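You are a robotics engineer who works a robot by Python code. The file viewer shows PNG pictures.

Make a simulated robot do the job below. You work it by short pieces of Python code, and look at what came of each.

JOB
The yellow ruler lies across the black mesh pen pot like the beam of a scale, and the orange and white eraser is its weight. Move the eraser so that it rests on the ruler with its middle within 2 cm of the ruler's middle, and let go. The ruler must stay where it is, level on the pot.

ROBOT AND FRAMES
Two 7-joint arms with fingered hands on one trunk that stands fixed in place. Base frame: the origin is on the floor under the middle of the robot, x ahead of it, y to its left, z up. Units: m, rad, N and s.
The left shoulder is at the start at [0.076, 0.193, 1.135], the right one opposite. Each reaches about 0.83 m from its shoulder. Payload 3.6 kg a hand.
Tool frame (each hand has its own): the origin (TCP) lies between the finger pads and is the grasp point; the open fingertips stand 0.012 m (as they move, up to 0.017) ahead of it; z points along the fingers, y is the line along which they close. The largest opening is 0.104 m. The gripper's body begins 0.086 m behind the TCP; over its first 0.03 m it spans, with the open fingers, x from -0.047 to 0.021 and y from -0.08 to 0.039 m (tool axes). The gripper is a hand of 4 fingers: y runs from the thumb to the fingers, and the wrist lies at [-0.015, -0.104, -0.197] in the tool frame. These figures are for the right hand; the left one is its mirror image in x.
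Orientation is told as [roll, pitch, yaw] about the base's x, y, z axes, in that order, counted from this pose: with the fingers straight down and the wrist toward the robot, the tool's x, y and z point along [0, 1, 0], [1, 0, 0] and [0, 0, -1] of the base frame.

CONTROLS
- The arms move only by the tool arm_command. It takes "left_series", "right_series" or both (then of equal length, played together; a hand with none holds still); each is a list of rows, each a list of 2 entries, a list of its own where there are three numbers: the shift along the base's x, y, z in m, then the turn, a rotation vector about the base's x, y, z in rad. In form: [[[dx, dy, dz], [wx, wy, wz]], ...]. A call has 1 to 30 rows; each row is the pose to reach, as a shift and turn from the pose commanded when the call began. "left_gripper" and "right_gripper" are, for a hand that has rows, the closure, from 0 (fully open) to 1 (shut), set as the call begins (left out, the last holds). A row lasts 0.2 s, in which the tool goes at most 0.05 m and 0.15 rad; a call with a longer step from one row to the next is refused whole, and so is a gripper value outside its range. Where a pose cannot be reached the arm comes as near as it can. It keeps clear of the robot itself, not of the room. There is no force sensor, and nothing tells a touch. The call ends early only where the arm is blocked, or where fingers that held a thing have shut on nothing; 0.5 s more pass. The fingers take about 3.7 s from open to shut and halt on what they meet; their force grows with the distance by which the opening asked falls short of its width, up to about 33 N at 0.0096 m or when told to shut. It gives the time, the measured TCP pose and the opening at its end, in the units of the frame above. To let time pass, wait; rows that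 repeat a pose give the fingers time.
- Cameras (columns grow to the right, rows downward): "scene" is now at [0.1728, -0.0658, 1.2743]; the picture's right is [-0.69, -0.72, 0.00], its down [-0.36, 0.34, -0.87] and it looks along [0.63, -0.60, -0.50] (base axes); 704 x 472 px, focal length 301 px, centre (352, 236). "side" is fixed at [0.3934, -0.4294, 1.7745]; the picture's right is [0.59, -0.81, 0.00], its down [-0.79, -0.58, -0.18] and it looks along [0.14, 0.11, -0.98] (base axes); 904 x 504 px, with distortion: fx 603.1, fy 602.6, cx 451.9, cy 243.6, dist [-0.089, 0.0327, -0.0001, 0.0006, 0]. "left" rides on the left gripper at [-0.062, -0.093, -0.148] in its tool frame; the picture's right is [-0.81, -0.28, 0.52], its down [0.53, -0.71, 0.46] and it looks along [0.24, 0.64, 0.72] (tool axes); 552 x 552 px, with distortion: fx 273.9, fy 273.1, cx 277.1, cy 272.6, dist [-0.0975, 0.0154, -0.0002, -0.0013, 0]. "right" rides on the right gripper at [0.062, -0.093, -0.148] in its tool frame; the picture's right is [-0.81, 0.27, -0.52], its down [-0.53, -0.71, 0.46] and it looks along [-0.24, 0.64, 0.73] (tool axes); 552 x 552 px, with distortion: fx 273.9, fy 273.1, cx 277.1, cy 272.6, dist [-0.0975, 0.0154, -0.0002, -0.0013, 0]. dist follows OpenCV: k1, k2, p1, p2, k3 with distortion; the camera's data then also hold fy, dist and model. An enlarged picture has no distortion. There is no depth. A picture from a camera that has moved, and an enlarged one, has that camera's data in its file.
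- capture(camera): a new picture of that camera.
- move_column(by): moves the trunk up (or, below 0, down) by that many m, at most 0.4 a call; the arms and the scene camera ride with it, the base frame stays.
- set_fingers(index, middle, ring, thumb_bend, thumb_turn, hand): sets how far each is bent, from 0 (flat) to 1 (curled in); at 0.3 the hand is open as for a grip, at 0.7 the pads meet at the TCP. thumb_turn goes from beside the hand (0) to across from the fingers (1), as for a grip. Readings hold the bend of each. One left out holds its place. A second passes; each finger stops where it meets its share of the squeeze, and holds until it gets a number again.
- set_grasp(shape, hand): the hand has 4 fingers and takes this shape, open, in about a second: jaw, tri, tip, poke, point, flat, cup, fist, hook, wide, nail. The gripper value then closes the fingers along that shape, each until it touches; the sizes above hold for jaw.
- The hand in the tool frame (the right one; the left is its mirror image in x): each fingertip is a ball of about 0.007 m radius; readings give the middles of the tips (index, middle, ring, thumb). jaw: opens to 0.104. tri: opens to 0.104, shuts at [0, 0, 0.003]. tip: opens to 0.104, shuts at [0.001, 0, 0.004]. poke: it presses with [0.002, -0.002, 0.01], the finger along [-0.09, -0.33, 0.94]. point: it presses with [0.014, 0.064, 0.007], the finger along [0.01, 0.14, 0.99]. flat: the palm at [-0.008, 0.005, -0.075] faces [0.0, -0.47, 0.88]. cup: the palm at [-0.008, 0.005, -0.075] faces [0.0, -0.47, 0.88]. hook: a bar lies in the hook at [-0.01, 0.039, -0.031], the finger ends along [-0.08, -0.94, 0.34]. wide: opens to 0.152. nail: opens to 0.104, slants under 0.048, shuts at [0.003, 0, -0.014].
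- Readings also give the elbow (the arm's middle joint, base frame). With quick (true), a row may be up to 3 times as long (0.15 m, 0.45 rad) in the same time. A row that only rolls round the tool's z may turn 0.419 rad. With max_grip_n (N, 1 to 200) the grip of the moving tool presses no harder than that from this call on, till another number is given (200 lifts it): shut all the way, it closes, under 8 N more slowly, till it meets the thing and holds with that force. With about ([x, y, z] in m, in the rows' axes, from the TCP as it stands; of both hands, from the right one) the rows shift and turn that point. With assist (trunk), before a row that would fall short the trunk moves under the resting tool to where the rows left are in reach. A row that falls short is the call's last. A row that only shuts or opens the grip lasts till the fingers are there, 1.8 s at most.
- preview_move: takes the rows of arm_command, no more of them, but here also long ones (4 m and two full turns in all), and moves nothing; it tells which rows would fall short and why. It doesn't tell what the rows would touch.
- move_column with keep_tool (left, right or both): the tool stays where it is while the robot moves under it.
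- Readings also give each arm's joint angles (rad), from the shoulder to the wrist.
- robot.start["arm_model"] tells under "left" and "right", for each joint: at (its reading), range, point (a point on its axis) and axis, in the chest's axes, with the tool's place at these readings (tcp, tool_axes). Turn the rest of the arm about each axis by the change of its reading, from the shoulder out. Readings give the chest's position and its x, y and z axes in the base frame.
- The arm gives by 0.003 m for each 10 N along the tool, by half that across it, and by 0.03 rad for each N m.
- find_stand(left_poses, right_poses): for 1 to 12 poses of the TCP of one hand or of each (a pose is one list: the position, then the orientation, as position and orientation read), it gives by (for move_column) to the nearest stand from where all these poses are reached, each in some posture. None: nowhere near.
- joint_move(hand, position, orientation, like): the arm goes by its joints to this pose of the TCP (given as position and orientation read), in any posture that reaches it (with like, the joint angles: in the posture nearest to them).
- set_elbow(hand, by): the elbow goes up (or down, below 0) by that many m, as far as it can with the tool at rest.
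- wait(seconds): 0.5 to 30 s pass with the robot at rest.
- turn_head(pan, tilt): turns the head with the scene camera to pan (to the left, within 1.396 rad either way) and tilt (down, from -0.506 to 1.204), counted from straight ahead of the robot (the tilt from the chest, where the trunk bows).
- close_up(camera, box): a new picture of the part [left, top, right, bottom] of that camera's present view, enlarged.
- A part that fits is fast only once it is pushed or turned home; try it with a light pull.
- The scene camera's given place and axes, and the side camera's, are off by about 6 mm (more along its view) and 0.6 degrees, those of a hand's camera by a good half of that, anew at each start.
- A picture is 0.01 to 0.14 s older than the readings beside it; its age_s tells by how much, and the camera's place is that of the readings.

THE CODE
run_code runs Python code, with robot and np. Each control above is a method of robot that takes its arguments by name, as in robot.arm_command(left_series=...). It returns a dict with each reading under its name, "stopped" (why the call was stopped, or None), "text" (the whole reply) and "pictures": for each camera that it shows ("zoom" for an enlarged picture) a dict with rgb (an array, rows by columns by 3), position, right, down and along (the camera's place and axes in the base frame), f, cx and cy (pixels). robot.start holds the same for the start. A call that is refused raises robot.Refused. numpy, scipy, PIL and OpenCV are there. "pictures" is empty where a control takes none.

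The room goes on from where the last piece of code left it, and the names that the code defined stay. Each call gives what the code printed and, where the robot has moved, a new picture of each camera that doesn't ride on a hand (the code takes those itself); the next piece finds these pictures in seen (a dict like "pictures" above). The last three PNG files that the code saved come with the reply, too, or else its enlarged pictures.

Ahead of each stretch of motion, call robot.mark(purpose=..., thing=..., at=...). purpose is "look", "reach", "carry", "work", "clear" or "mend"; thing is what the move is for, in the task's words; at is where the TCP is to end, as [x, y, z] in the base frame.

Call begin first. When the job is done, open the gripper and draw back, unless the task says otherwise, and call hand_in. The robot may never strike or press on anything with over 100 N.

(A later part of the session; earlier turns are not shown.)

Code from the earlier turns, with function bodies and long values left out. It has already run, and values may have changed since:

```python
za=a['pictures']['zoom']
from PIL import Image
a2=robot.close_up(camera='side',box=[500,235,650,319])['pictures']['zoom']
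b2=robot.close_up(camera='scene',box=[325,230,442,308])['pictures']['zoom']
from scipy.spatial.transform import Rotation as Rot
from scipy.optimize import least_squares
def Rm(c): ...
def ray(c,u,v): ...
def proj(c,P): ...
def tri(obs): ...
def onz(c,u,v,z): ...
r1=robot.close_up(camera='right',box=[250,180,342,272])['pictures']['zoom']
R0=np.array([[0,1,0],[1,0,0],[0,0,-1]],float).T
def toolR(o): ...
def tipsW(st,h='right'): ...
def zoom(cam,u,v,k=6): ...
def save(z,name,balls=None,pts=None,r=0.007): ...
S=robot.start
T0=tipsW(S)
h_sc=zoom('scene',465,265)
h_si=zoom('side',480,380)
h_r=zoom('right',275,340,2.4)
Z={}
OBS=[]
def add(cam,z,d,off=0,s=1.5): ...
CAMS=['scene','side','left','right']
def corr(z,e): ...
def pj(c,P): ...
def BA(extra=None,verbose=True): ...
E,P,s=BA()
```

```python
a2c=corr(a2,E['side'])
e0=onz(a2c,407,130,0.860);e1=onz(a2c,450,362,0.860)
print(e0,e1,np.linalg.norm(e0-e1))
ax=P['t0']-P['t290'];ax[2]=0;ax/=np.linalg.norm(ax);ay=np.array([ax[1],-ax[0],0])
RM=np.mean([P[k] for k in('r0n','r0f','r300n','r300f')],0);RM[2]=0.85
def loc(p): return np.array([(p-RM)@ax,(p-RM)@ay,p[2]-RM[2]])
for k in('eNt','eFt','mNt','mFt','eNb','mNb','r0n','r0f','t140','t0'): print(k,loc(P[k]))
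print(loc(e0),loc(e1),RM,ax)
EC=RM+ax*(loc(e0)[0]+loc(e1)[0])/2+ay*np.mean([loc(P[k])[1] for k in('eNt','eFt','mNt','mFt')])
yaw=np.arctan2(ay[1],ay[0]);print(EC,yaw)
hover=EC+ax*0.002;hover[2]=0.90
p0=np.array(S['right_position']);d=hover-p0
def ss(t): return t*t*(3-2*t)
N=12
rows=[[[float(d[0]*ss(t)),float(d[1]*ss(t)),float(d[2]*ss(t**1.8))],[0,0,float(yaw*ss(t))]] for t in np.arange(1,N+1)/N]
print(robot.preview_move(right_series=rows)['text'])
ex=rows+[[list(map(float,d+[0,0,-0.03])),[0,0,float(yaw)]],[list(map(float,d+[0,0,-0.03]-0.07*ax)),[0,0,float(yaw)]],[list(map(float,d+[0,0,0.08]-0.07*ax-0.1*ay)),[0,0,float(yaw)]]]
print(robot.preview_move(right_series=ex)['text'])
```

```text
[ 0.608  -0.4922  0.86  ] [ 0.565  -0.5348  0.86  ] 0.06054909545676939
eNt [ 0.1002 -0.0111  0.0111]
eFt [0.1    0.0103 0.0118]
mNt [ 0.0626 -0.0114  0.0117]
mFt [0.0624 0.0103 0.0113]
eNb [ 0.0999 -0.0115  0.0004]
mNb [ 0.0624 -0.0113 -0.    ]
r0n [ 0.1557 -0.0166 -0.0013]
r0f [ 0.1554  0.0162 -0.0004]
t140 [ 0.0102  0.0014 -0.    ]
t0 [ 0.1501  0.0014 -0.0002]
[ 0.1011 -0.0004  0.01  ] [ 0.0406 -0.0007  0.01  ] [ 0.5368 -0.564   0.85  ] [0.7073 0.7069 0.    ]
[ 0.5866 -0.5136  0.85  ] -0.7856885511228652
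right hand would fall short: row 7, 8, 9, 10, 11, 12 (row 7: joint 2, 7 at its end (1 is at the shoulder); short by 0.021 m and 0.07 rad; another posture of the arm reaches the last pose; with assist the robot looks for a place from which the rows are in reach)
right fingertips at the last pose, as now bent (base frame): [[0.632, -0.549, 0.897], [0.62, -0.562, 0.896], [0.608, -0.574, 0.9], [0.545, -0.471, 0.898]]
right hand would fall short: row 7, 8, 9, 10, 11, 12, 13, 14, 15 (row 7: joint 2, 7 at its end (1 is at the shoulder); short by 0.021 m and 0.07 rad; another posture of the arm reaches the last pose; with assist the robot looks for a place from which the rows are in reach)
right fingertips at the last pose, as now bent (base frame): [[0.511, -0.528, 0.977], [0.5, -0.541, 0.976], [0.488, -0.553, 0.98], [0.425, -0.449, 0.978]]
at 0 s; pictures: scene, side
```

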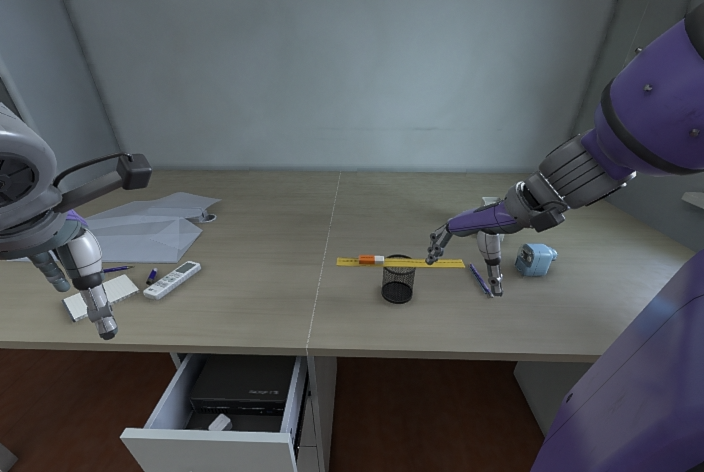

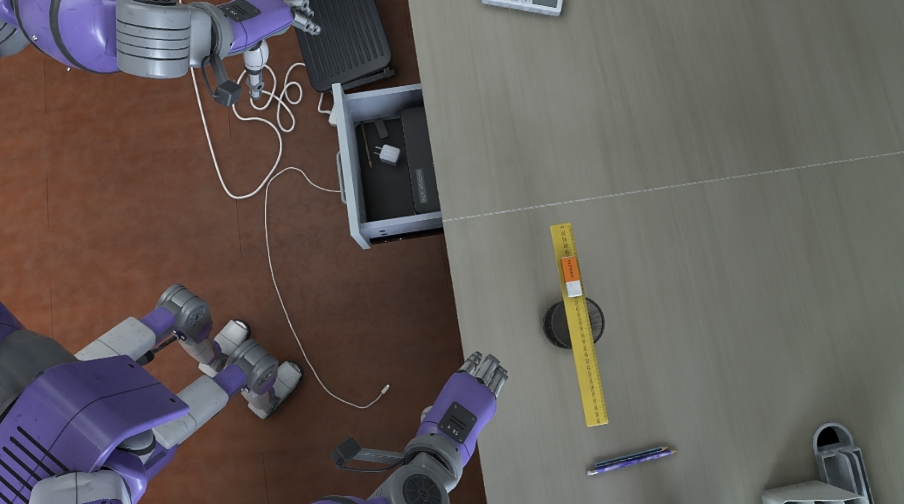

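```python
AM=S['arm_model']['right'];q0=np.array(AM['at']);RG=np.array(AM['range'])
CP=np.array(S['chest position']);CA=np.array(S['chest axes']).T
def FK(q,full=False):
    R=np.eye(3);t=np.zeros(3);js=[]
    for i in range(7):
        p=np.array(AM['point'][i]);a=np.array(AM['axis'][i]);a=a/np.linalg.norm(a)
        js.append(CP+CA@(R@p+t))
        Ri=Rot.from_rotvec(a*(q[i]-q0[i])).as_matrix()
        t=R@(p-Ri@p)+t;R=R@Ri
    p=CP+CA@(R@np.array(AM['tcp'])+t);Rt=CA@R@np.array(AM['tool_axes']).T
    return (p,Rt,np.array(js)) if full else (p,Rt)
print(FK(q0,True))
def IK(p,Rt,qi,w=1e-3):
    def f(q):
        a,b=FK(q);return np.r_[a-p,0.3*Rot.from_matrix(b@Rt.T).as_rotvec(),w*(q-qi)]
    s=least_squares(f,np.clip(qi,RG[:,0]+1e-4,RG[:,1]-1e-4),bounds=(RG[:,0],RG[:,1]));return s.x,np.linalg.norm(s.fun[:6])
Rg=toolR([0,0,yaw])
q=q0.copy()
for r in rows:
    q,e=IK(p0+r[0],Rot.from_rotvec(r[1]).as_matrix()@R0,q);print(q.round(2),round(e,4),FK(q,True)[2][3])
rng=np.random.default_rng(0);sol=[]
for i in range(40):
    q,e=IK(hover,Rg,rng.uniform(RG[:,0],RG[:,1]),1e-4)
    if e<1e-3: sol.append(q)
sol.sort(key=lambda q:np.linalg.norm(q-q0))
for q in sol: print(q.round(2),np.linalg.norm(q-q0).round(2),FK(q,True)[2][3])
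```

```text
(array([ 0.342 , -0.4701,  0.9744]), array([[ 0.0008,  1.    ,  0.0012],
       [ 1.    , -0.0008,  0.0002],
       [ 0.0002,  0.0012, -1.    ]]), array([[ 0.0763, -0.1241,  1.1349],
       [ 0.0763, -0.1921,  1.1349],
       [ 0.0682, -0.2436,  1.2127],
       [ 0.0672, -0.3837,  1.3828],
       [ 0.127 , -0.4327,  1.3246],
       [ 0.2373, -0.485 ,  1.1716],
       [ 0.2705, -0.485 ,  1.1276]]))
[ 0.62  2.55 -0.94  2.14  0.62  0.26  1.51] 0.0 [ 0.0729 -0.3844  1.3823]
[ 0.58  2.55 -0.89  2.13  0.65  0.22  1.54] 0.0 [ 0.084  -0.3849  1.3819]
[ 0.51  2.55 -0.82  2.09  0.69  0.18  1.6 ] 0.0 [ 0.1019 -0.3848  1.3808]
[ 0.42  2.55 -0.74  2.05  0.75  0.12  1.66] 0.0 [ 0.1261 -0.383   1.3784]
[ 0.3   2.56 -0.65  1.98  0.82  0.07  1.74] 0.0 [ 0.1561 -0.3779  1.3743]
[ 0.19  2.57 -0.56  1.9  -0.03  0.03  2.73] 0.0005 [ 0.1846 -0.3751  1.3652]
[ 0.06  2.57 -0.5   1.79 -0.17  0.04  3.  ] 0.0106 [ 0.214  -0.3737  1.35  ]
[-0.06  2.57 -0.45  1.67 -0.05  0.05  3.  ] 0.022 [ 0.2403 -0.3726  1.3318]
[-0.17  2.57 -0.41  1.57  0.05  0.06  3.  ] 0.0328 [ 0.2619 -0.3717  1.3125]
[-0.26  2.57 -0.37  1.48  0.13  0.06  3.  ] 0.0418 [ 0.278  -0.371   1.2948]
[-0.33  2.57 -0.35  1.43  0.19  0.06  3.  ] 0.048 [ 0.2881 -0.3705  1.2817]
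[-0.35  2.57 -0.34  1.41  0.21  0.06  3.  ] 0.0503 [ 0.2918 -0.3703  1.2766]
[-0.34  2.57 -0.16  1.38  1.89 -0.33  1.28] 2.06 [ 0.2938 -0.366   1.2787]
[-0.39  2.2   0.35  1.38  1.39 -0.72  1.33] 2.26 [ 0.2461 -0.438   1.2292]
[ 1.57  1.14 -0.92  1.38  0.8  -1.3   0.99] 2.5 [ 0.2157 -0.4658  1.0724]
[ 1.78  1.18 -1.23  1.38  0.89 -1.23  1.06] 2.53 [ 0.2149 -0.4708  1.0982]
[ 1.42  1.07 -0.67  1.38  0.7  -1.37  0.91] 2.56 [ 0.2184 -0.4578  1.0486]
[-0.64  2.01  0.86  1.38  1.17 -0.96  1.24] 2.78 [ 0.2257 -0.4644  1.1768]
[-0.69  2.    0.94  1.38  1.15 -0.98  1.22] 2.87 [ 0.224  -0.4663  1.1702]
[-0.75  1.98  1.04  1.38  1.12 -1.01  1.21] 2.97 [ 0.2221 -0.4682  1.1622]
[ 1.22  0.73 -0.03  1.38  0.28 -1.56  0.56] 3.08 [ 0.2467 -0.3996  0.9733]
[ 2.66  1.04 -2.57  1.38  1.28 -0.84  1.29] 3.36 [ 0.2347 -0.4535  1.2043]
[-1.15  1.94  1.61  1.38  0.97 -1.16  1.11] 3.62 [ 0.216  -0.4723  1.12  ]
[-1.15  1.94  1.61  1.38  0.97 -1.16  1.11] 3.62 [ 0.216  -0.4723  1.12  ]
[-0.34  2.57 -0.16  1.38 -1.25  0.33 -1.86] 4.11 [ 0.2938 -0.366   1.2787]
[ 1.98 -0.12  1.51  1.38  2.03  1.02  2.58] 4.41 [ 0.3872 -0.1838  1.0964]
[ 2.37 -0.03  2.07  1.38  1.63  0.6   2.43] 4.64 [ 0.3818 -0.2085  1.203 ]
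[2.42 0.   2.16 1.38 1.56 0.53 2.42] 4.68 [ 0.3776 -0.2175  1.2173]
[2.48 0.04 2.24 1.38 1.47 0.46 2.43] 4.71 [ 0.3724 -0.2282  1.2311]
[-0.62  2.02  0.83  1.38 -1.96  0.94 -1.9 ] 4.92 [ 0.2266 -0.4634  1.1799]
[2.66 0.24 2.56 1.38 0.77 0.2  2.82] 4.92 [ 0.3439 -0.2815  1.2713]
[2.66 0.24 2.56 1.38 0.76 0.2  2.83] 4.93 [ 0.3437 -0.2818  1.2715]
[-0.69  2.    0.94  1.38 -1.99  0.98 -1.92] 5.01 [ 0.224  -0.4662  1.1704]
[ 2.09  1.2  -1.68  1.38 -2.13  1.12 -2.  ] 5.05 [ 0.217  -0.4721  1.1305]
[ 2.13  1.2  -1.72  1.38 -2.12  1.11 -2.  ] 5.06 [ 0.2173 -0.472   1.1336]
[ 1.48  1.11 -0.78  1.38 -2.39  1.34 -2.2 ] 5.21 [ 0.2169 -0.4619  1.0596]
[ 2.32 -0.06  2.    1.38 -1.45 -0.66 -0.7 ] 5.37 [ 0.3849 -0.2013  1.189 ]
[ 1.35  1.02 -0.52  1.38 -2.51  1.41 -2.29] 5.38 [ 0.2214 -0.4505  1.0329]
[ 1.22  0.73 -0.02  1.38 -2.86  1.56 -2.58] 5.95 [ 0.2471 -0.3989  0.9728]
at 0 s; pictures: none, as the robot has not moved
```

```python
h1=hover.copy();h1[2]=0.945
for qi in ([-0.39,2.2,0.35,1.38,1.39,-0.72,1.33],[1.57,1.14,-0.92,1.38,0.8,-1.3,0.99],[0.5,1.6,-0.4,1.38,1.2,-0.9,1.2]):
    q1,e=IK(h1,Rg,np.array(qi));print('q1',q1.round(2),e)
    for t in np.linspace(0,1,9):
        p,Rt,js=FK(q0+t*(q1-q0),True);print('  ',p,Rot.from_matrix(Rt@R0.T).as_euler('xyz').round(2),js[3])
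    for pp in (hover+[0,0,-0.03],hover+[0,0,-0.03]-0.07*ax,hover+[0,0,0.07]-0.07*ax-0.1*ay):
        q1,e=IK(pp,Rg,q1);print('  then',q1.round(2),round(e,5))
```

```text
q1 [-0.28  2.19  0.36  1.39  1.45 -0.81  1.23] 1.311520736946374e-06
   [ 0.342  -0.4701  0.9744] [ 0. -0. -0.] [ 0.0672 -0.3837  1.3828]
   [ 0.3982 -0.491   0.9792] [-0.09 -0.05 -0.04] [ 0.0993 -0.3924  1.3749]
   [ 0.4513 -0.503   0.9832] [-0.16 -0.1  -0.09] [ 0.1289 -0.4003  1.3632]
   [ 0.4981 -0.5088  0.9853] [-0.18 -0.14 -0.16] [ 0.1554 -0.4077  1.3481]
   [ 0.5364 -0.5109  0.9844] [-0.18 -0.18 -0.26] [ 0.1786 -0.4147  1.3304]
   [ 0.5646 -0.5116  0.9799] [-0.15 -0.19 -0.37] [ 0.198  -0.4213  1.3107]
   [ 0.5823 -0.5121  0.9715] [-0.1  -0.16 -0.51] [ 0.2137 -0.4276  1.2895]
   [ 0.5898 -0.5125  0.9595] [-0.05 -0.1  -0.65] [ 0.2254 -0.4338  1.2675]
   [ 0.588  -0.5122  0.945 ] [ 0.   -0.   -0.79] [ 0.2332 -0.4399  1.2453]
  then [-0.47  2.21  0.36  1.36  1.34 -0.67  1.4 ] 0.0
  then [-0.32  2.03  0.26  1.43  1.27 -0.66  1.3 ] 0.0
  then [ 0.03  1.57  0.6   1.94  1.02 -1.41  1.18] 1e-05
q1 [ 1.66  1.14 -0.9   1.39  0.82 -1.4   0.93] 8.342746357158251e-07
   [ 0.342  -0.4701  0.9744] [ 0. -0. -0.] [ 0.0672 -0.3837  1.3828]
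   [ 0.3816 -0.5215  0.9759] [-0.07 -0.15 -0.11] [ 0.0446 -0.4242  1.3431]
   [ 0.4151 -0.5659  0.9753] [-0.1  -0.27 -0.24] [ 0.0341 -0.4575  1.2961]
   [ 0.4444 -0.5994  0.9701] [-0.1  -0.34 -0.39] [ 0.0372 -0.4825  1.246 ]
   [ 0.4723 -0.6183  0.9603] [-0.07 -0.36 -0.54] [ 0.054  -0.4985  1.1969]
   [ 0.501  -0.6196  0.9483] [-0.03 -0.33 -0.66] [ 0.0835 -0.5049  1.1532]
   [ 0.5312 -0.6017  0.9386] [-0.   -0.24 -0.75] [ 0.1234 -0.5015  1.1185]
   [ 0.5614 -0.5651  0.936 ] [ 0.01 -0.13 -0.79] [ 0.1702 -0.4885  1.0956]
   [ 0.588  -0.5122  0.945 ] [ 0.   -0.   -0.79] [ 0.2201 -0.4662  1.0861]
  then [ 1.52  1.13 -0.94  1.36  0.78 -1.24  1.02] 0.0
  then [ 1.43  1.32 -0.94  1.43  0.89 -1.12  0.99] 0.0
  then [ 1.5   1.57 -0.86  1.94  1.02 -1.41  1.18] 0.0
q1 [ 1.5   1.06 -0.62  1.39  0.7  -1.48  0.85] 1.1001630322532762e-05
   [ 0.342  -0.4701  0.9744] [ 0. -0. -0.] [ 0.0672 -0.3837  1.3828]
   [ 0.3901 -0.5156  0.9754] [-0.09 -0.15 -0.07] [ 0.05   -0.4258  1.3421]
   [ 0.4326 -0.5556  0.9793] [-0.15 -0.28 -0.17] [ 0.0435 -0.4599  1.2943]
   [ 0.4681 -0.5876  0.9817] [-0.16 -0.37 -0.3 ] [ 0.0489 -0.485   1.243 ]
   [ 0.4976 -0.6083  0.9796] [-0.14 -0.41 -0.45] [ 0.0665 -0.5001  1.1921]
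   [ 0.5232 -0.6136  0.9719] [-0.09 -0.39 -0.6 ] [ 0.0953 -0.5047  1.1453]
   [ 0.5468 -0.6002  0.9603] [-0.05 -0.31 -0.72] [ 0.1335 -0.4989  1.106 ]
   [ 0.569  -0.5662  0.9494] [-0.01 -0.17 -0.78] [ 0.1783 -0.4826  1.0767]
   [ 0.588  -0.5122  0.945 ] [ 0.   -0.   -0.79] [ 0.2263 -0.4567  1.0594]
  then [ 1.35  1.05 -0.64  1.36  0.67 -1.32  0.93] 0.0
  then [ 1.2   1.25 -0.6   1.43  0.81 -1.2   0.92] 0.0
  then [ 1.22  1.57 -0.58  1.94  1.02 -1.41  1.17] 0.0
at 0 s; pictures: none, as the robot has not moved
```

```python
G=hover.copy();G[2]=0.871
robot.mark(purpose='reach',thing='orange and white eraser',at=G.tolist())
st=robot.set_grasp(shape='tri',hand='right');print(st['right_fingertips'],st['right_bend'])
st=robot.joint_move(hand='right',position=h1.tolist(),orientation=[0,0,float(yaw)],like=[-0.28,2.19,0.36,1.39,1.45,-0.81,1.23])
print(st['text'])
st1=st
print(robot.preview_move(right_series=[[[0,0,-0.045],[0,0,0]],[[0,0,-0.075],[0,0,0]],[[-0.05,-0.05,-0.06],[0,0,0]],[[-0.05,-0.05,-0.075],[0,0,0]]])['text'])
def look(st,tag,ctr=None,k=(6,6,2.4),pts=None):
    T=tipsW(st);out={}
    for c,kk in zip(('scene','side','right'),k):
        full=robot.capture(camera=c)['pictures'][c]
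        u,v=proj(corr(full,E[c]),T[[0,1,3]].mean(0) if ctr is None else ctr)[0]
        z=zoom(c,u,v,kk);out[c]=z;out[c+'_full']=full;save(corr(z,E[c]),f'{tag}_{c}.png',T,pts)
    return out
L1=look(st,'L1',ctr=(h1+EC)/2,k=(5,6,2.4),pts=[P[k] for k in('t0','t20','t40','t140','eNt','eFt','mNt','mFt')])
```

```text
[[0.009, 0.0575, 0.0028], [-0.0091, 0.0584, 0.0038], [-0.0245, -0.0069, -0.0497], [-0.0009, -0.0591, 0.002]] [0.31, 0.3, 0.92, 0.3, 0.97]
t: 3.4
left_position: [0.5634, -0.0298, 1.0433]
left_orientation: [0.002, 0.002, 0.0]
left_opening: 0.1037
left_shape: jaw
left_bend: [0.3, 0.3, 0.3, 0.3, 0.97]
left_fingertips: [[-0.0063, 0.0574, 0.003], [0.0111, 0.0593, 0.0039], [0.0272, 0.0592, -0.0009], [-0.0002, -0.0595, 0.002]]
left_joint angles: [2.143, 0.279, -1.279, 1.662, -2.145, 1.707, -1.887]
left_elbow: [0.3803, 0.2531, 1.1539]
right_position: [0.5883, -0.5118, 0.9456]
right_orientation: [-0.001, 0.002, -0.785]
right_opening: 0.1023
right_shape: tri
right_bend: [0.31, 0.3, 0.95, 0.3, 0.97]
right_fingertips: [[0.009, 0.0575, 0.0028], [-0.0091, 0.0584, 0.0038], [-0.0251, -0.0067, -0.0546], [0.0001, -0.0593, 0.0014]]
right_joint angles: [-0.284, 2.187, 0.37, 1.388, 1.45, -0.82, 1.227]
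right_elbow: [0.2294, -0.4402, 1.2424]
trunk travel left (down, up): [-0.368, 0.168]
chest position: [0.0594, 0.0011, 1.1434]
chest axes: [[0.8608, 0.0, -0.509], [0.0, 1.0, 0.0], [0.509, 0.0, 0.8608]]
head pan, tilt: [-0.759, 0.52]
every row is in reach
right fingertips at the last pose, as now bent (base frame): [[0.585, -0.597, 0.867], [0.573, -0.61, 0.866], [0.515, -0.575, 0.925], [0.496, -0.52, 0.868]]
at 3 s; pictures: scene, side, L1_scene.png, L1_side.png, L1_right.png
```

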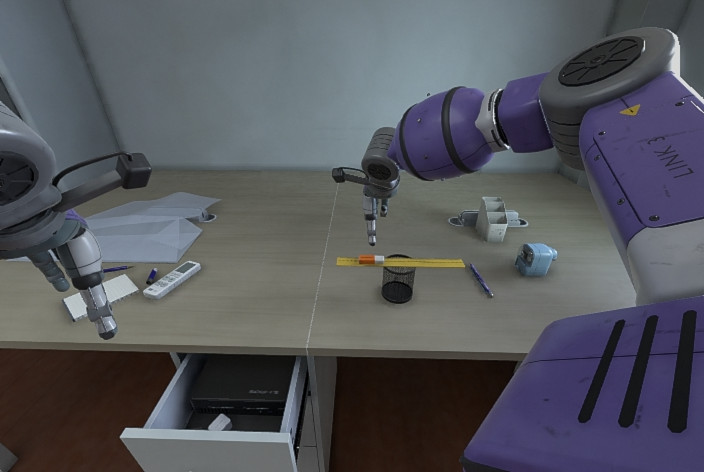

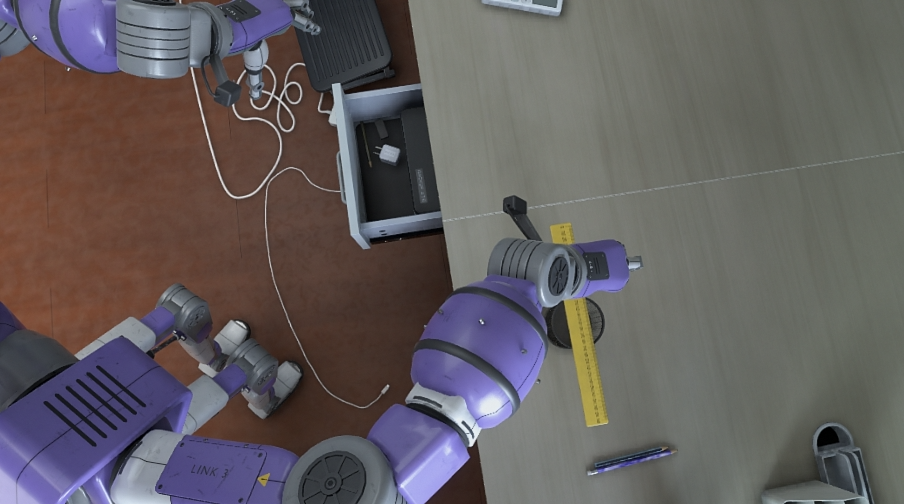

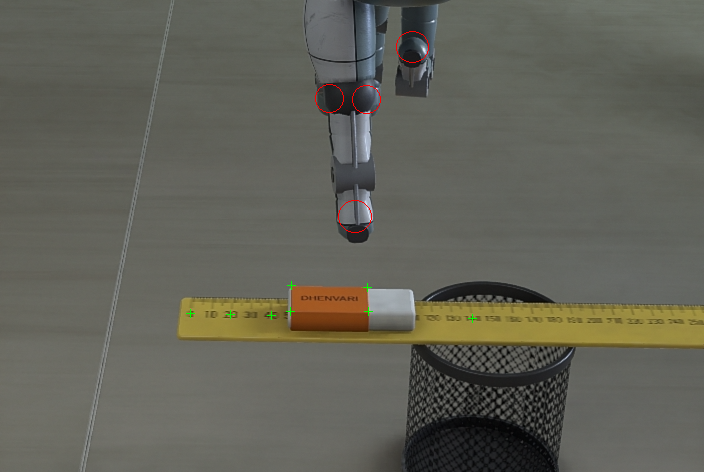

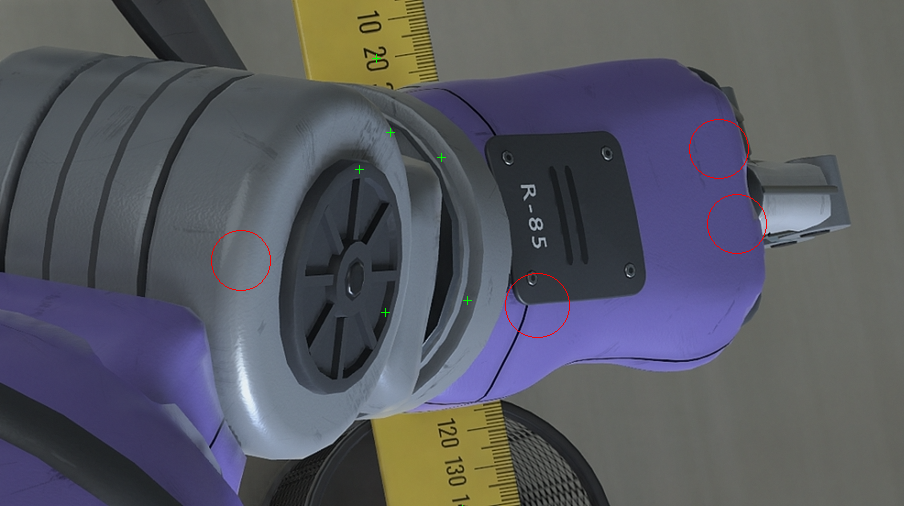

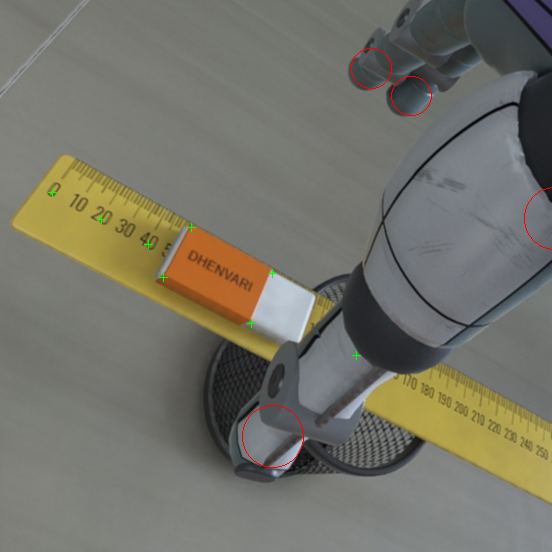

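```python
u,v=proj(corr(L1['right_full'],E['right']),P['t40']-0.004*ax)[0]
Z['e1']=zoom('right',u,v,4);save(Z['e1'],'e1.png')
u,v=proj(corr(L1['right_full'],E['right']),(P['t290']+P['pc1']+P['pce'])/3)[0]
Z['p1']=zoom('right',u,v,4);save(Z['p1'],'p1.png')
save(L1['right_full'],'f1.png')
print({k:v for k,v in L1['scene_full'].items() if k!='rgb'})
```

```text
{'position': array([ 0.1729, -0.0658,  1.2736]), 'right': array([-0.6888, -0.725 ,  0.    ]), 'down': array([-0.3604,  0.3424, -0.8677]), 'along': array([ 0.6291, -0.5976, -0.4971]), 'f': 300.6, 'cx': 352.0, 'cy': 236.0, 'age_s': 0.035}
at 3 s; pictures: e1.png, p1.png, f1.png
```

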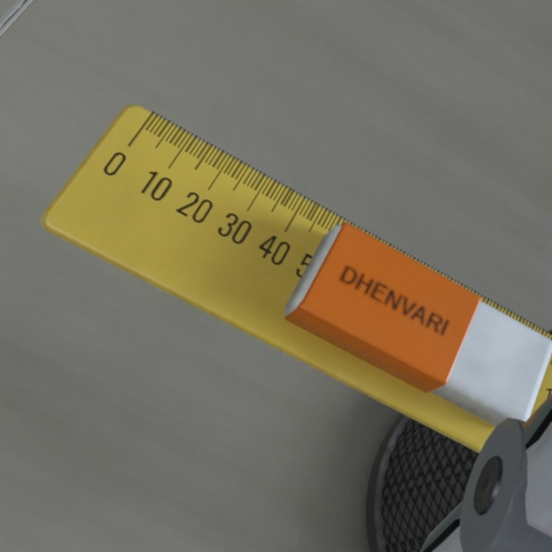

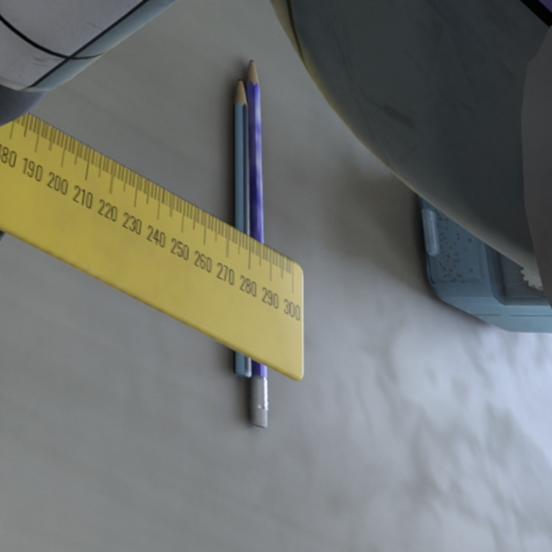

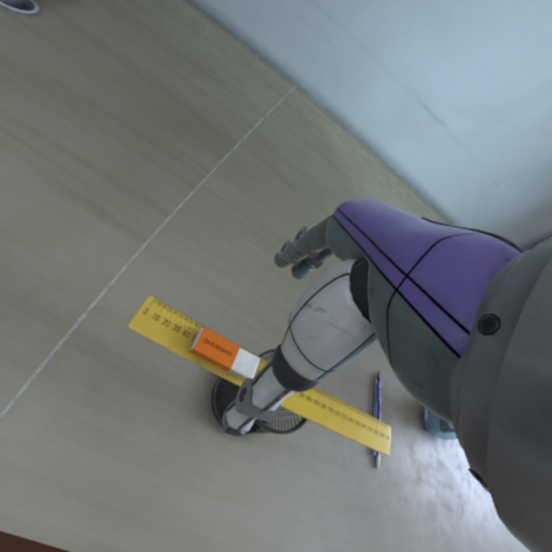

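```python
add('right',Z['e1'],{'t0':(115,164),'t10':(157,186),'t20':(195,207),'t30':(235,229),'t40':(275,250),'eNt':(299,307),'eFt':(345,222),'eNb':(285,318),'mNt':(446,383),'mFt':(480,297),'mNb':(427,392),'r0n':(39,221),'r0f':(131,101)},s=2)
add('right',Z['p1'],{'t290':(270,298),'t300':(292,310),'pc1':(241,80),'pc2':(252,60),'pce':(260,424),'r300n':(304,382),'r300f':(303,265)},s=2)
E,P,s=BA()
for k in('t0','t40','t140','t290','eNt','eFt','mNt','mFt','seam'): print(k,P[k],loc(P[k]))
print(loc(np.array(st['right_position'])))
def line(d,N,w=(0,0,0)): return [[[float(x) for x in np.array(d)*ss(t)],[float(x) for x in np.array(w)*ss(t)]] for t in np.arange(1,N+1)/N]
st=robot.arm_command(right_series=line([0,0,-0.048],9),right_gripper=0.62)
def show(st): print(st['t'],st['stopped'],{k[6:]:st[k] for k in st if k.startswith('right_')},'loc',loc(np.array(st['right_position'])),'tips',[loc(p) for p in tipsW(st)])
show(st);st2=st
L2=look(st,'L2',ctr=(np.array(st['right_position'])+EC)/2,k=(6,6,3.5),pts=[P[k] for k in('t0','t20','t40','t140','eNt','eFt','mNt','mFt')])
```

```text
scene [-0.0055 -0.0007 -0.0039  0.0044  0.0026  0.0021]
side [-0.0032  0.0012 -0.0021  0.0087 -0.0029 -0.0005]
left [ 0.      0.0005  0.0002 -0.0011 -0.001  -0.0041]
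right [0.0024 0.0011 0.0038 0.001  0.0014 0.0055]
rms 0.3356964126356578 []
[ 0.3357  0.4567 -0.0068  0.1628  0.2106  0.0634  0.2089]
t0 [ 0.6444 -0.4598  0.8488] [ 0.1498  0.0024 -0.0012]
t40 [ 0.616  -0.4882  0.849 ] [ 0.1097  0.0024 -0.001 ]
t140 [ 0.5456 -0.559   0.8488] [ 0.0098  0.0027 -0.0012]
t290 [ 0.4394 -0.6654  0.8485] [-0.1406  0.0029 -0.0015]
eNt [ 0.6003 -0.4862  0.8601] [ 0.1    -0.0102  0.0101]
eFt [ 0.6156 -0.5016  0.8606] [0.0998 0.0116 0.0106]
mNt [ 0.5737 -0.5127  0.8605] [ 0.0623 -0.0102  0.0105]
mFt [ 0.5892 -0.5284  0.8598] [0.0622 0.0118 0.0098]
seam [ 0.5577 -0.2894  0.7471] [ 0.2089 -0.1795 -0.1029]
[ 0.0733 -0.0005  0.0956]
5.5 None {'position': [0.589, -0.5116, 0.8967], 'orientation': [-0.002, 0.0, -0.783], 'opening': 0.0393, 'shape': 'tri', 'bend': [0.55, 0.55, 0.95, 0.55, 1.0], 'fingertips': [[0.0095, 0.0271, 0.0047], [-0.0085, 0.0266, 0.0045], [-0.0255, -0.0071, -0.0559], [0.0007, -0.0281, 0.0028]], 'joint angles': [-0.403, 2.199, 0.367, 1.377, 1.379, -0.726, 1.332], 'elbow': [0.2464, -0.4377, 1.2269]} loc [ 0.074  -0.0002  0.0467] tips [array([0.0835, 0.0269, 0.042 ]), array([0.0655, 0.0264, 0.0422]), array([ 0.0486, -0.0072,  0.1027]), array([ 0.0746, -0.0283,  0.0439])]
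at 6 s; pictures: scene, side, L2_scene.png, L2_side.png, L2_right.png
```

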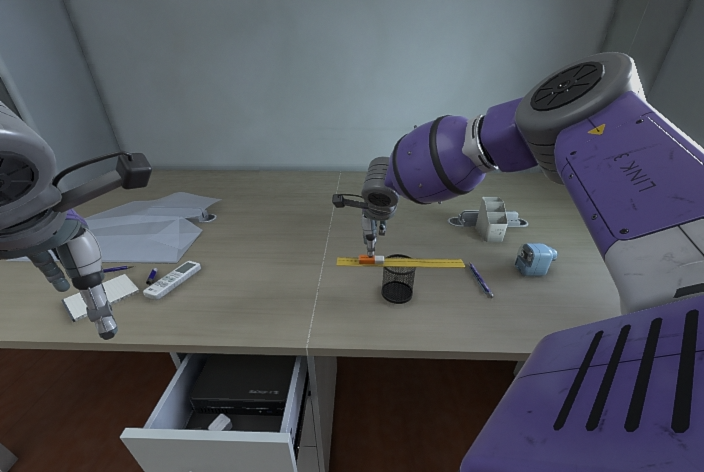

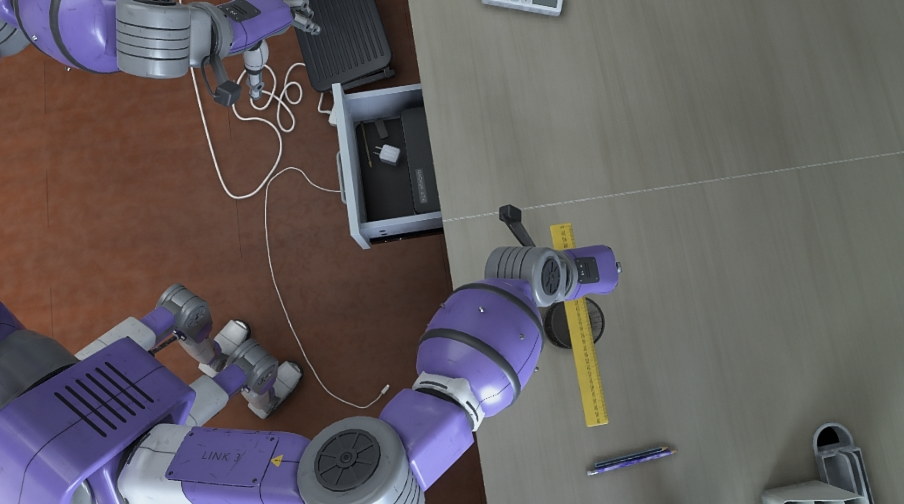

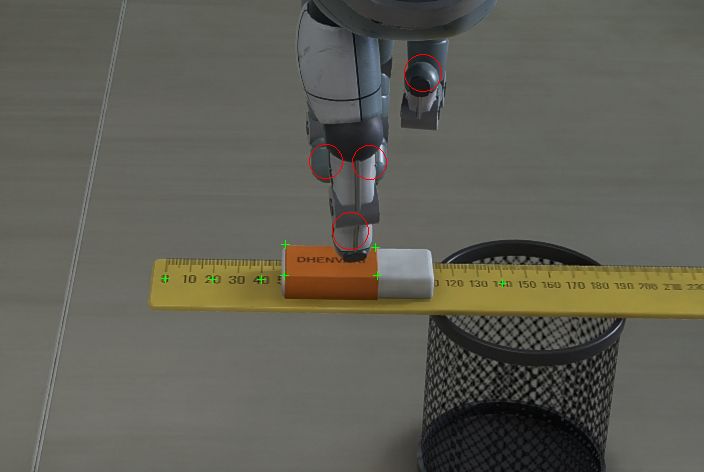

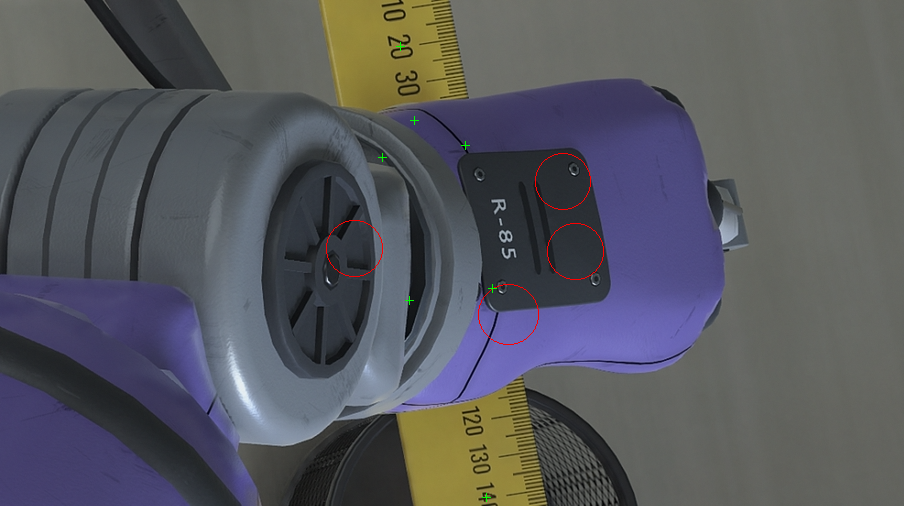

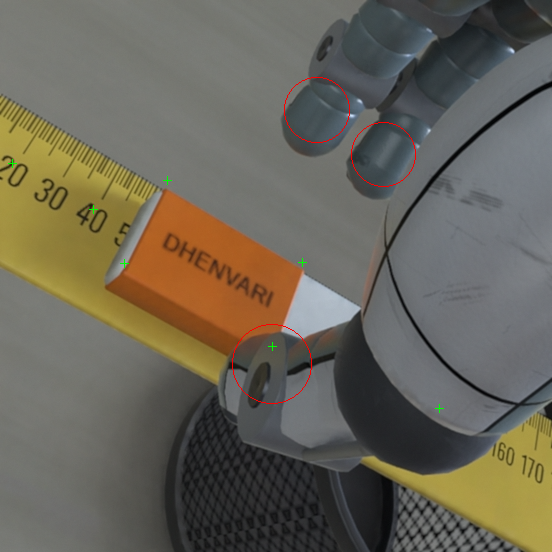

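```python
T2=tipsW(st)
u,v=proj(corr(L2['right_full'],E['right']),(T2[0]+T2[1])/4+T2[3]/2-[0,0,0.003])[0]
Z['f2']=zoom('right',u,v,4.5);save(Z['f2'],'f2.png')
def crop(z,box,k,name): Image.fromarray(z['rgb']).crop(box).resize(((box[2]-box[0])*k,(box[3]-box[1])*k),Image.LANCZOS).point(lambda x:int(255*(x/255)**0.7)).save(name)
crop(L2['scene'],(270,110,450,310),4,'c2.png')
crop(h_sc,(90,150,610,440),2,'c0.png')
def tl(p,st): return toolR(st['right_orientation']).T@(p-np.array(st['right_position']))
hs=corr(h_sc,E['scene']);hr=corr(h_r,E['right']);r1c=corr(r1,E['right'])
for n,o in {'thumb disc':[(hs,520,336),(hr,203,389)],'idx dip':[(hs,149,191),(r1c,212,426)],'idx pip':[(hs,183,135),(r1c,294,356)],'idx end':[(hs,140,215),(r1c,211,489)],'thumb end':[(hs,539,393),(hr,188,456)],'thumb nail':[(hs,573,406),(hr,182,485)]}.items():
    p,e=tri(o);print(n,tl(p,S),e[0])
```

```text
thumb disc [ 0.0107 -0.0551 -0.0167] 0.0002384466019218921
idx dip [ 0.0152  0.0507 -0.0105] 1.8473471695015805e-05
idx pip [ 0.0173  0.0418 -0.0347] 8.078573827969702e-06
idx end [0.0067 0.057  0.0053] 9.740330244249578e-06
thumb end [ 0.0006 -0.0621  0.0044] 0.0011998919617134713
thumb nail [-0.0004 -0.0691  0.0041] 6.035912815304693e-05
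at 6 s; pictures: f2.png, c2.png, c0.png
```

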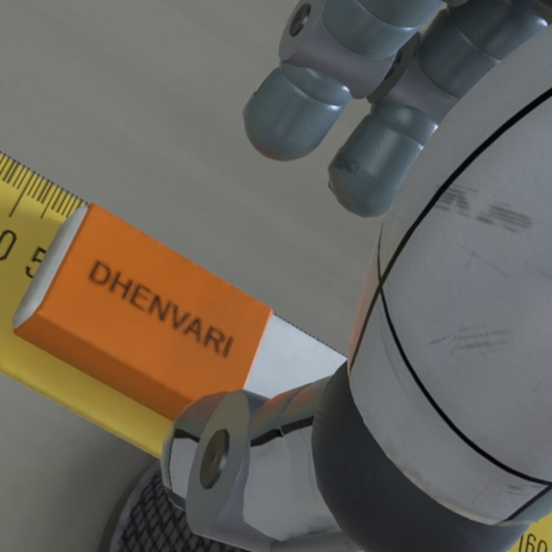

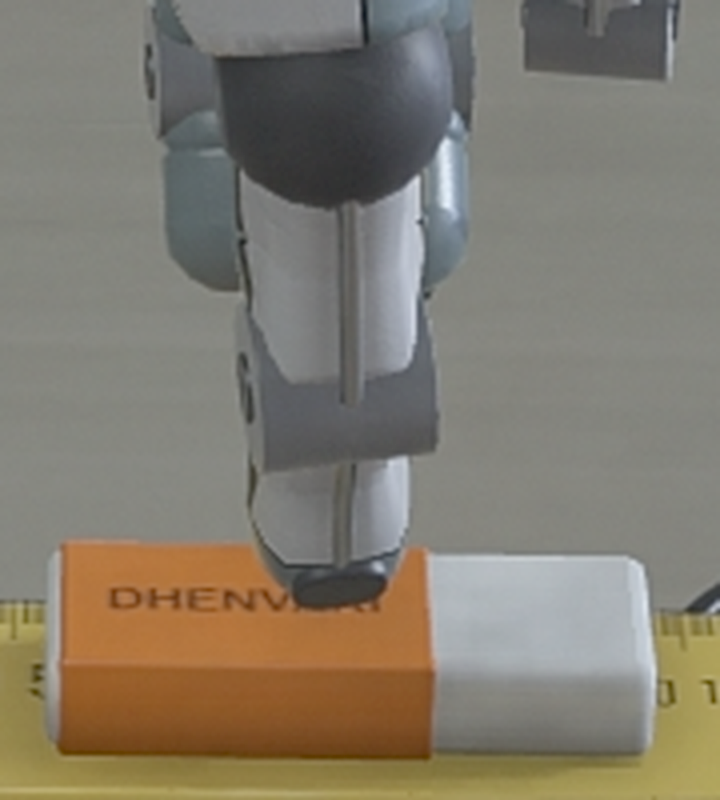

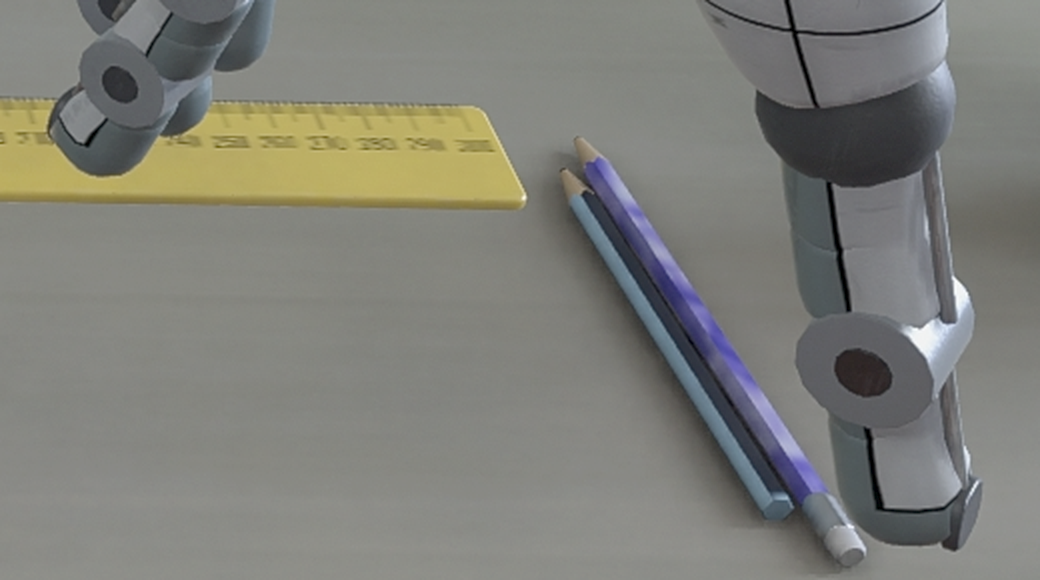

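```python
fr=corr(Z['f2'],E['right']);fs=corr(L2['scene'],E['scene']);lr=corr(L2['right'],E['right'])
def c2(x,y): return (270+(x+.5)/4-.5,110+(y+.5)/4-.5)
M={'idx':[(fr,284,121),(fs,*c2(230,225))],'mid':[(fr,368,178),(fs,*c2(402,230))],'thumb disc':[(fr,215,458),(fs,*c2(245,388))],'idx disc':[(fr,300,19),(fs,*c2(151,73))],
'eNt':[(fr,36,313),(fs,*c2(58,662))],'eFt':[(fr,92,203),(fs,*c2(62,541))],'eNb':[(fr,13,331),(fs,*c2(60,754))],'mFt':[(fr,273,309),(fs,*c2(429,548))],'t40':[(lr,90,218),(fs,260,280)],'t30':[(lr,51,195),(fs,237,280)]}
for n,o in M.items():
    p,e=tri(o);print(n,'tool',tl(p,st),'loc',loc(p),round(e[0],5))
print(st['right_fingertips'])
# thumb nail lower edge: ray in scene
o,dd=ray(fs,*c2(335,609))
for y in(-0.028,-0.031,-0.034,-0.037):
    ot=tl(o,st);dt=toolR(st['right_orientation']).T@dd;print(ot+dt*(y-ot[1])/dt[1])
```

```text
idx tool [0.0093 0.0224 0.004 ] loc [0.0833 0.0222 0.0427] 0.00014
mid tool [-0.0083  0.0223  0.0044] loc [0.0657 0.0222 0.0423] 0.00033
thumb disc tool [ 0.009 -0.04  -0.016] loc [ 0.0829 -0.0402  0.0626] 0.0001
idx disc tool [ 0.0175  0.0307 -0.0093] loc [0.0916 0.0305 0.0559] 3e-05
eNt tool [ 0.0262 -0.0131  0.0342] loc [ 0.1    -0.0133  0.0124] 0.00021
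eFt tool [0.026  0.0087 0.0341] loc [0.0999 0.0084 0.0126] 0.00013
eNb tool [ 0.0259 -0.0124  0.0461] loc [ 0.0998 -0.0127  0.0006] 0.0001
mFt tool [-0.0119  0.0094  0.0349] loc [0.062  0.0092 0.0119] 4e-05
t40 tool [ 0.036  -0.0006  0.0454] loc [ 0.1099 -0.0009  0.0012] 0.00026
t30 tool [ 0.0457 -0.0002  0.0459] loc [ 0.1196 -0.0005  0.0007] 0.00013
[[0.0095, 0.0271, 0.0047], [-0.0085, 0.0266, 0.0045], [-0.0255, -0.0071, -0.0559], [0.0007, -0.0281, 0.0028]]
[-0.0007 -0.028   0.0173]
[-0.0005 -0.031   0.0152]
[-0.0004 -0.034   0.0132]
[-0.0002 -0.037   0.0111]
at 6 s; pictures: none, as the robot has not moved
```

```python
d=-0.003*ax+0.0022*ay+np.array([0,0,-0.033])
robot.mark(purpose='reach',thing='orange and white eraser',at=(np.array(st['right_position'])+d).tolist())
st=robot.arm_command(right_series=line(d,6,-0.03*ax))
show(st);st3=st
L3=look(st,'L3',ctr=(np.array(st['right_position'])+EC)/2,k=(6,6,3.5),pts=[P[k] for k in('t0','t20','t40','t140','eNt','eFt','mNt','mFt')])
crop(L3['scene'],(260,150,460,310),5,'c3.png')
```

```text
7.2 None {'position': [0.5882, -0.5161, 0.8655], 'orientation': [0.001, -0.023, -0.783], 'opening': 0.0393, 'shape': 'tri', 'bend': [0.55, 0.55, 0.95, 0.55, 1.0], 'fingertips': [[0.0095, 0.0271, 0.0047], [-0.0085, 0.0266, 0.0045], [-0.0247, -0.007, -0.0552], [0.0007, -0.0281, 0.0028]], 'joint angles': [-0.482, 2.204, 0.358, 1.374, 1.276, -0.661, 1.452], 'elbow': [0.2592, -0.4379, 1.2103]} loc [0.0702 0.0024 0.0155] tips [array([0.0798, 0.0296, 0.0114]), array([0.0618, 0.0292, 0.0116]), array([ 0.0454, -0.0058,  0.0705]), array([ 0.0708, -0.0256,  0.0121])]
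at 7 s; pictures: scene, side, L3_side.png, L3_right.png, c3.png
```

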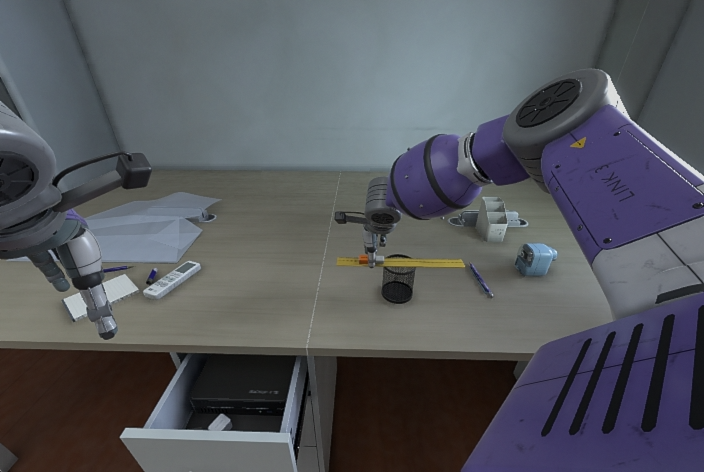

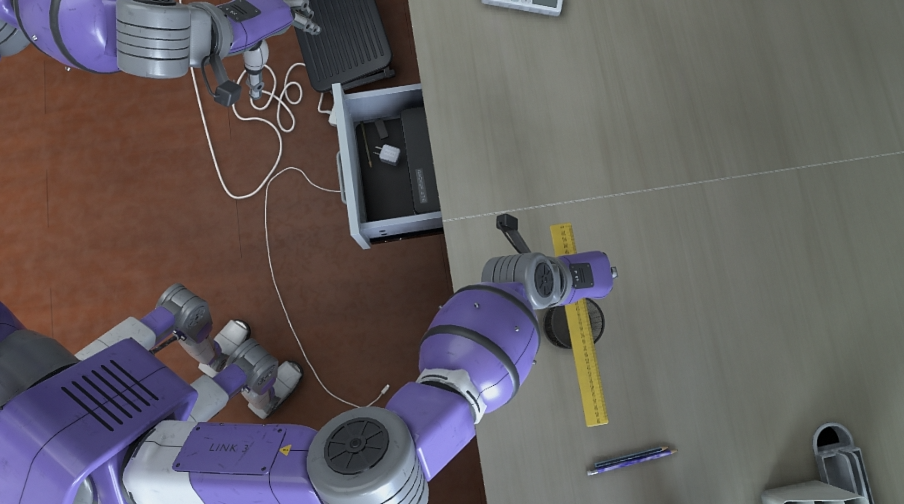

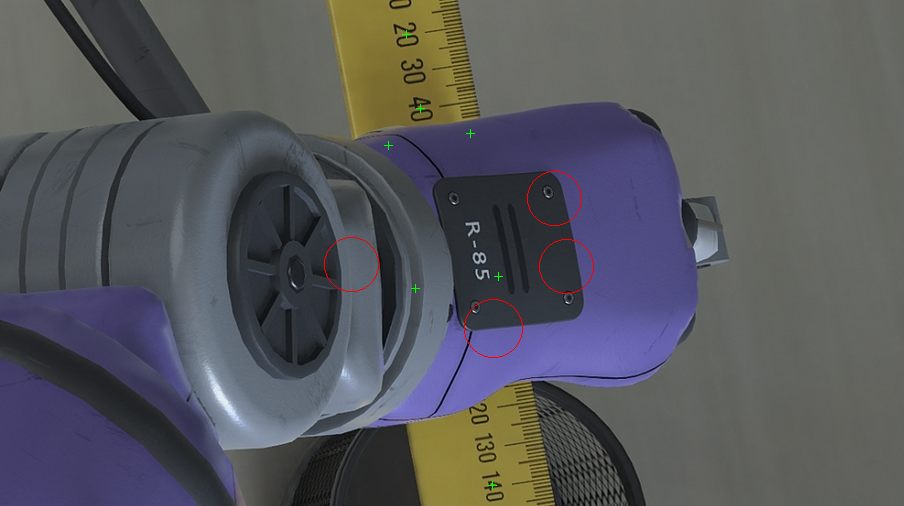

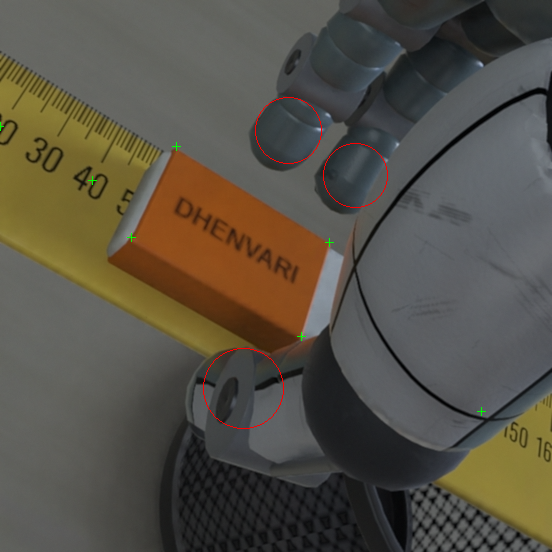

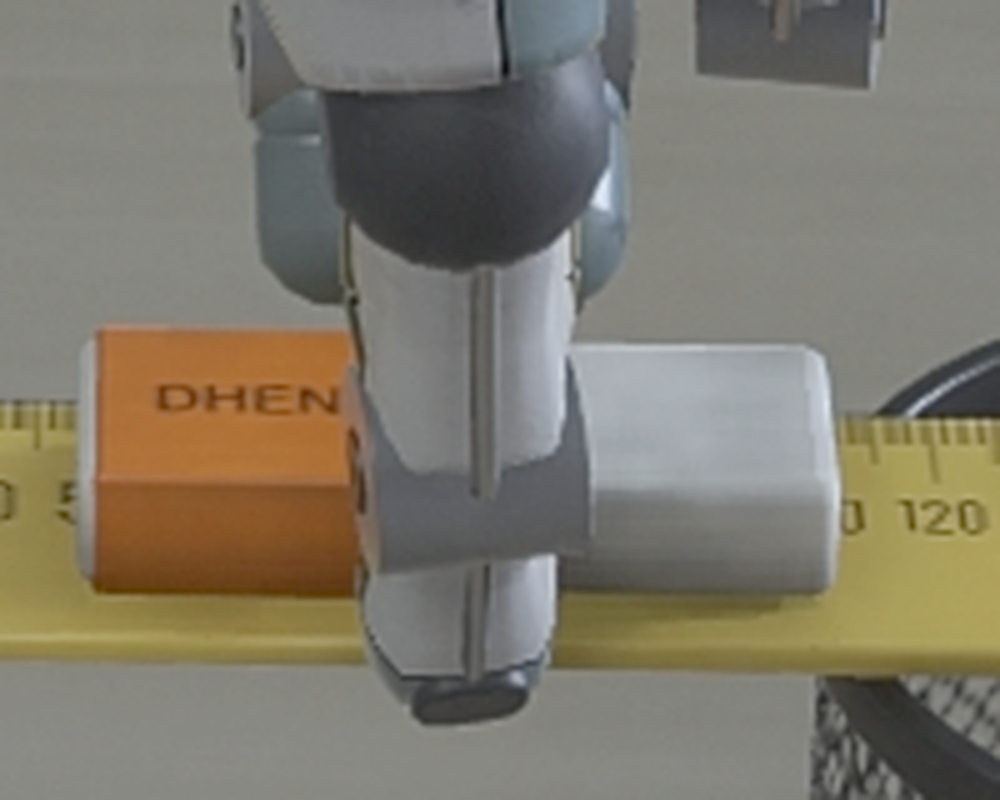

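```python
fs=corr(L3['scene'],E['scene']);lr=corr(L3['right'],E['right'])
def c3(x,y): return (260+(x+.5)/5-.5,150+(y+.5)/5-.5)
M={'idx':[(lr,282,139),(fs,*c3(337,223))],'mid':[(lr,347,183),(fs,*c3(548,229))],'thumb disc':[(lr,228,401),(fs,*c3(356,472))],'idx disc':[(lr,293,61),(fs,*c3(239,37))],
'eNt':[(lr,133,239),(fs,*c3(94,480))],'eFt':[(lr,176,149),(fs,*c3(98,327))],'eNb':[(lr,108,259),(fs,*c3(96,592))],'D':[(lr,184,209),(fs,*c3(178,398))]}
for n,o in M.items():
    p,e=tri(o);print(n,'tool',tl(p,st),'loc',loc(p),round(e[0],5))
```

```text
idx tool [0.0097 0.0251 0.0055] loc [0.08   0.0276 0.0106] 0.00021
mid tool [-0.0081  0.025   0.0059] loc [0.0622 0.0276 0.0102] 0.00038
thumb disc tool [ 0.0096 -0.0385 -0.0148] loc [ 0.0797 -0.0365  0.0294] 0.00011
idx disc tool [ 0.0182  0.0331 -0.008 ] loc [0.0885 0.0353 0.0243] 0.00016
eNt tool [ 0.0297 -0.0129  0.0049] loc [ 0.0999 -0.0104  0.0103] 0.00023
eFt tool [0.0297 0.0082 0.0046] loc [0.1    0.0107 0.0111] 4e-05
eNb tool [ 0.0297 -0.013   0.0163] loc [ 0.0999 -0.0102 -0.001 ] 8e-05
D tool [ 0.0232 -0.0024  0.0042] loc [0.0935 0.     0.0112] 0.00014
at 7 s; pictures: none, as the robot has not moved
```

```python
d=np.array([0,0,-0.0027])-0.0002*ay
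rws=[[list(map(float,d*k)),[0,0,0]] for k in (0.8,1)]
st=robot.arm_command(right_series=rws+[rws[-1]],right_gripper=1.0,max_grip_n=4)
show(st);st4=st
L4=look(st,'L4',ctr=(np.array(st3['right_position'])+EC)/2,k=(6,6,3.5),pts=[P[k] for k in('t0','t20','t40','t140','eNt','eFt','mNt','mFt')])
crop(L4['scene'],(260,150,460,310),5,'c4.png')
```

```text
8.3 None {'position': [0.5879, -0.5157, 0.8623], 'orientation': [0.0, -0.027, -0.784], 'opening': 0.0143, 'shape': 'tri', 'bend': [0.63, 0.64, 0.95, 0.63, 1.0], 'fingertips': [[0.0089, 0.0148, 0.0049], [-0.009, 0.0152, 0.0046], [-0.0247, -0.007, -0.0552], [-0.0006, -0.0202, 0.0034]], 'joint angles': [-0.489, 2.206, 0.358, 1.375, 1.265, -0.656, 1.466], 'elbow': [0.2551, -0.438, 1.2122]} loc [0.0703 0.0019 0.0123] tips [array([0.0792, 0.0169, 0.0078]), array([0.0613, 0.0173, 0.0081]), array([ 0.0456, -0.0065,  0.0673]), array([ 0.0697, -0.0182,  0.0084])]
at 8 s; pictures: scene, side, L4_side.png, L4_right.png, c4.png
```

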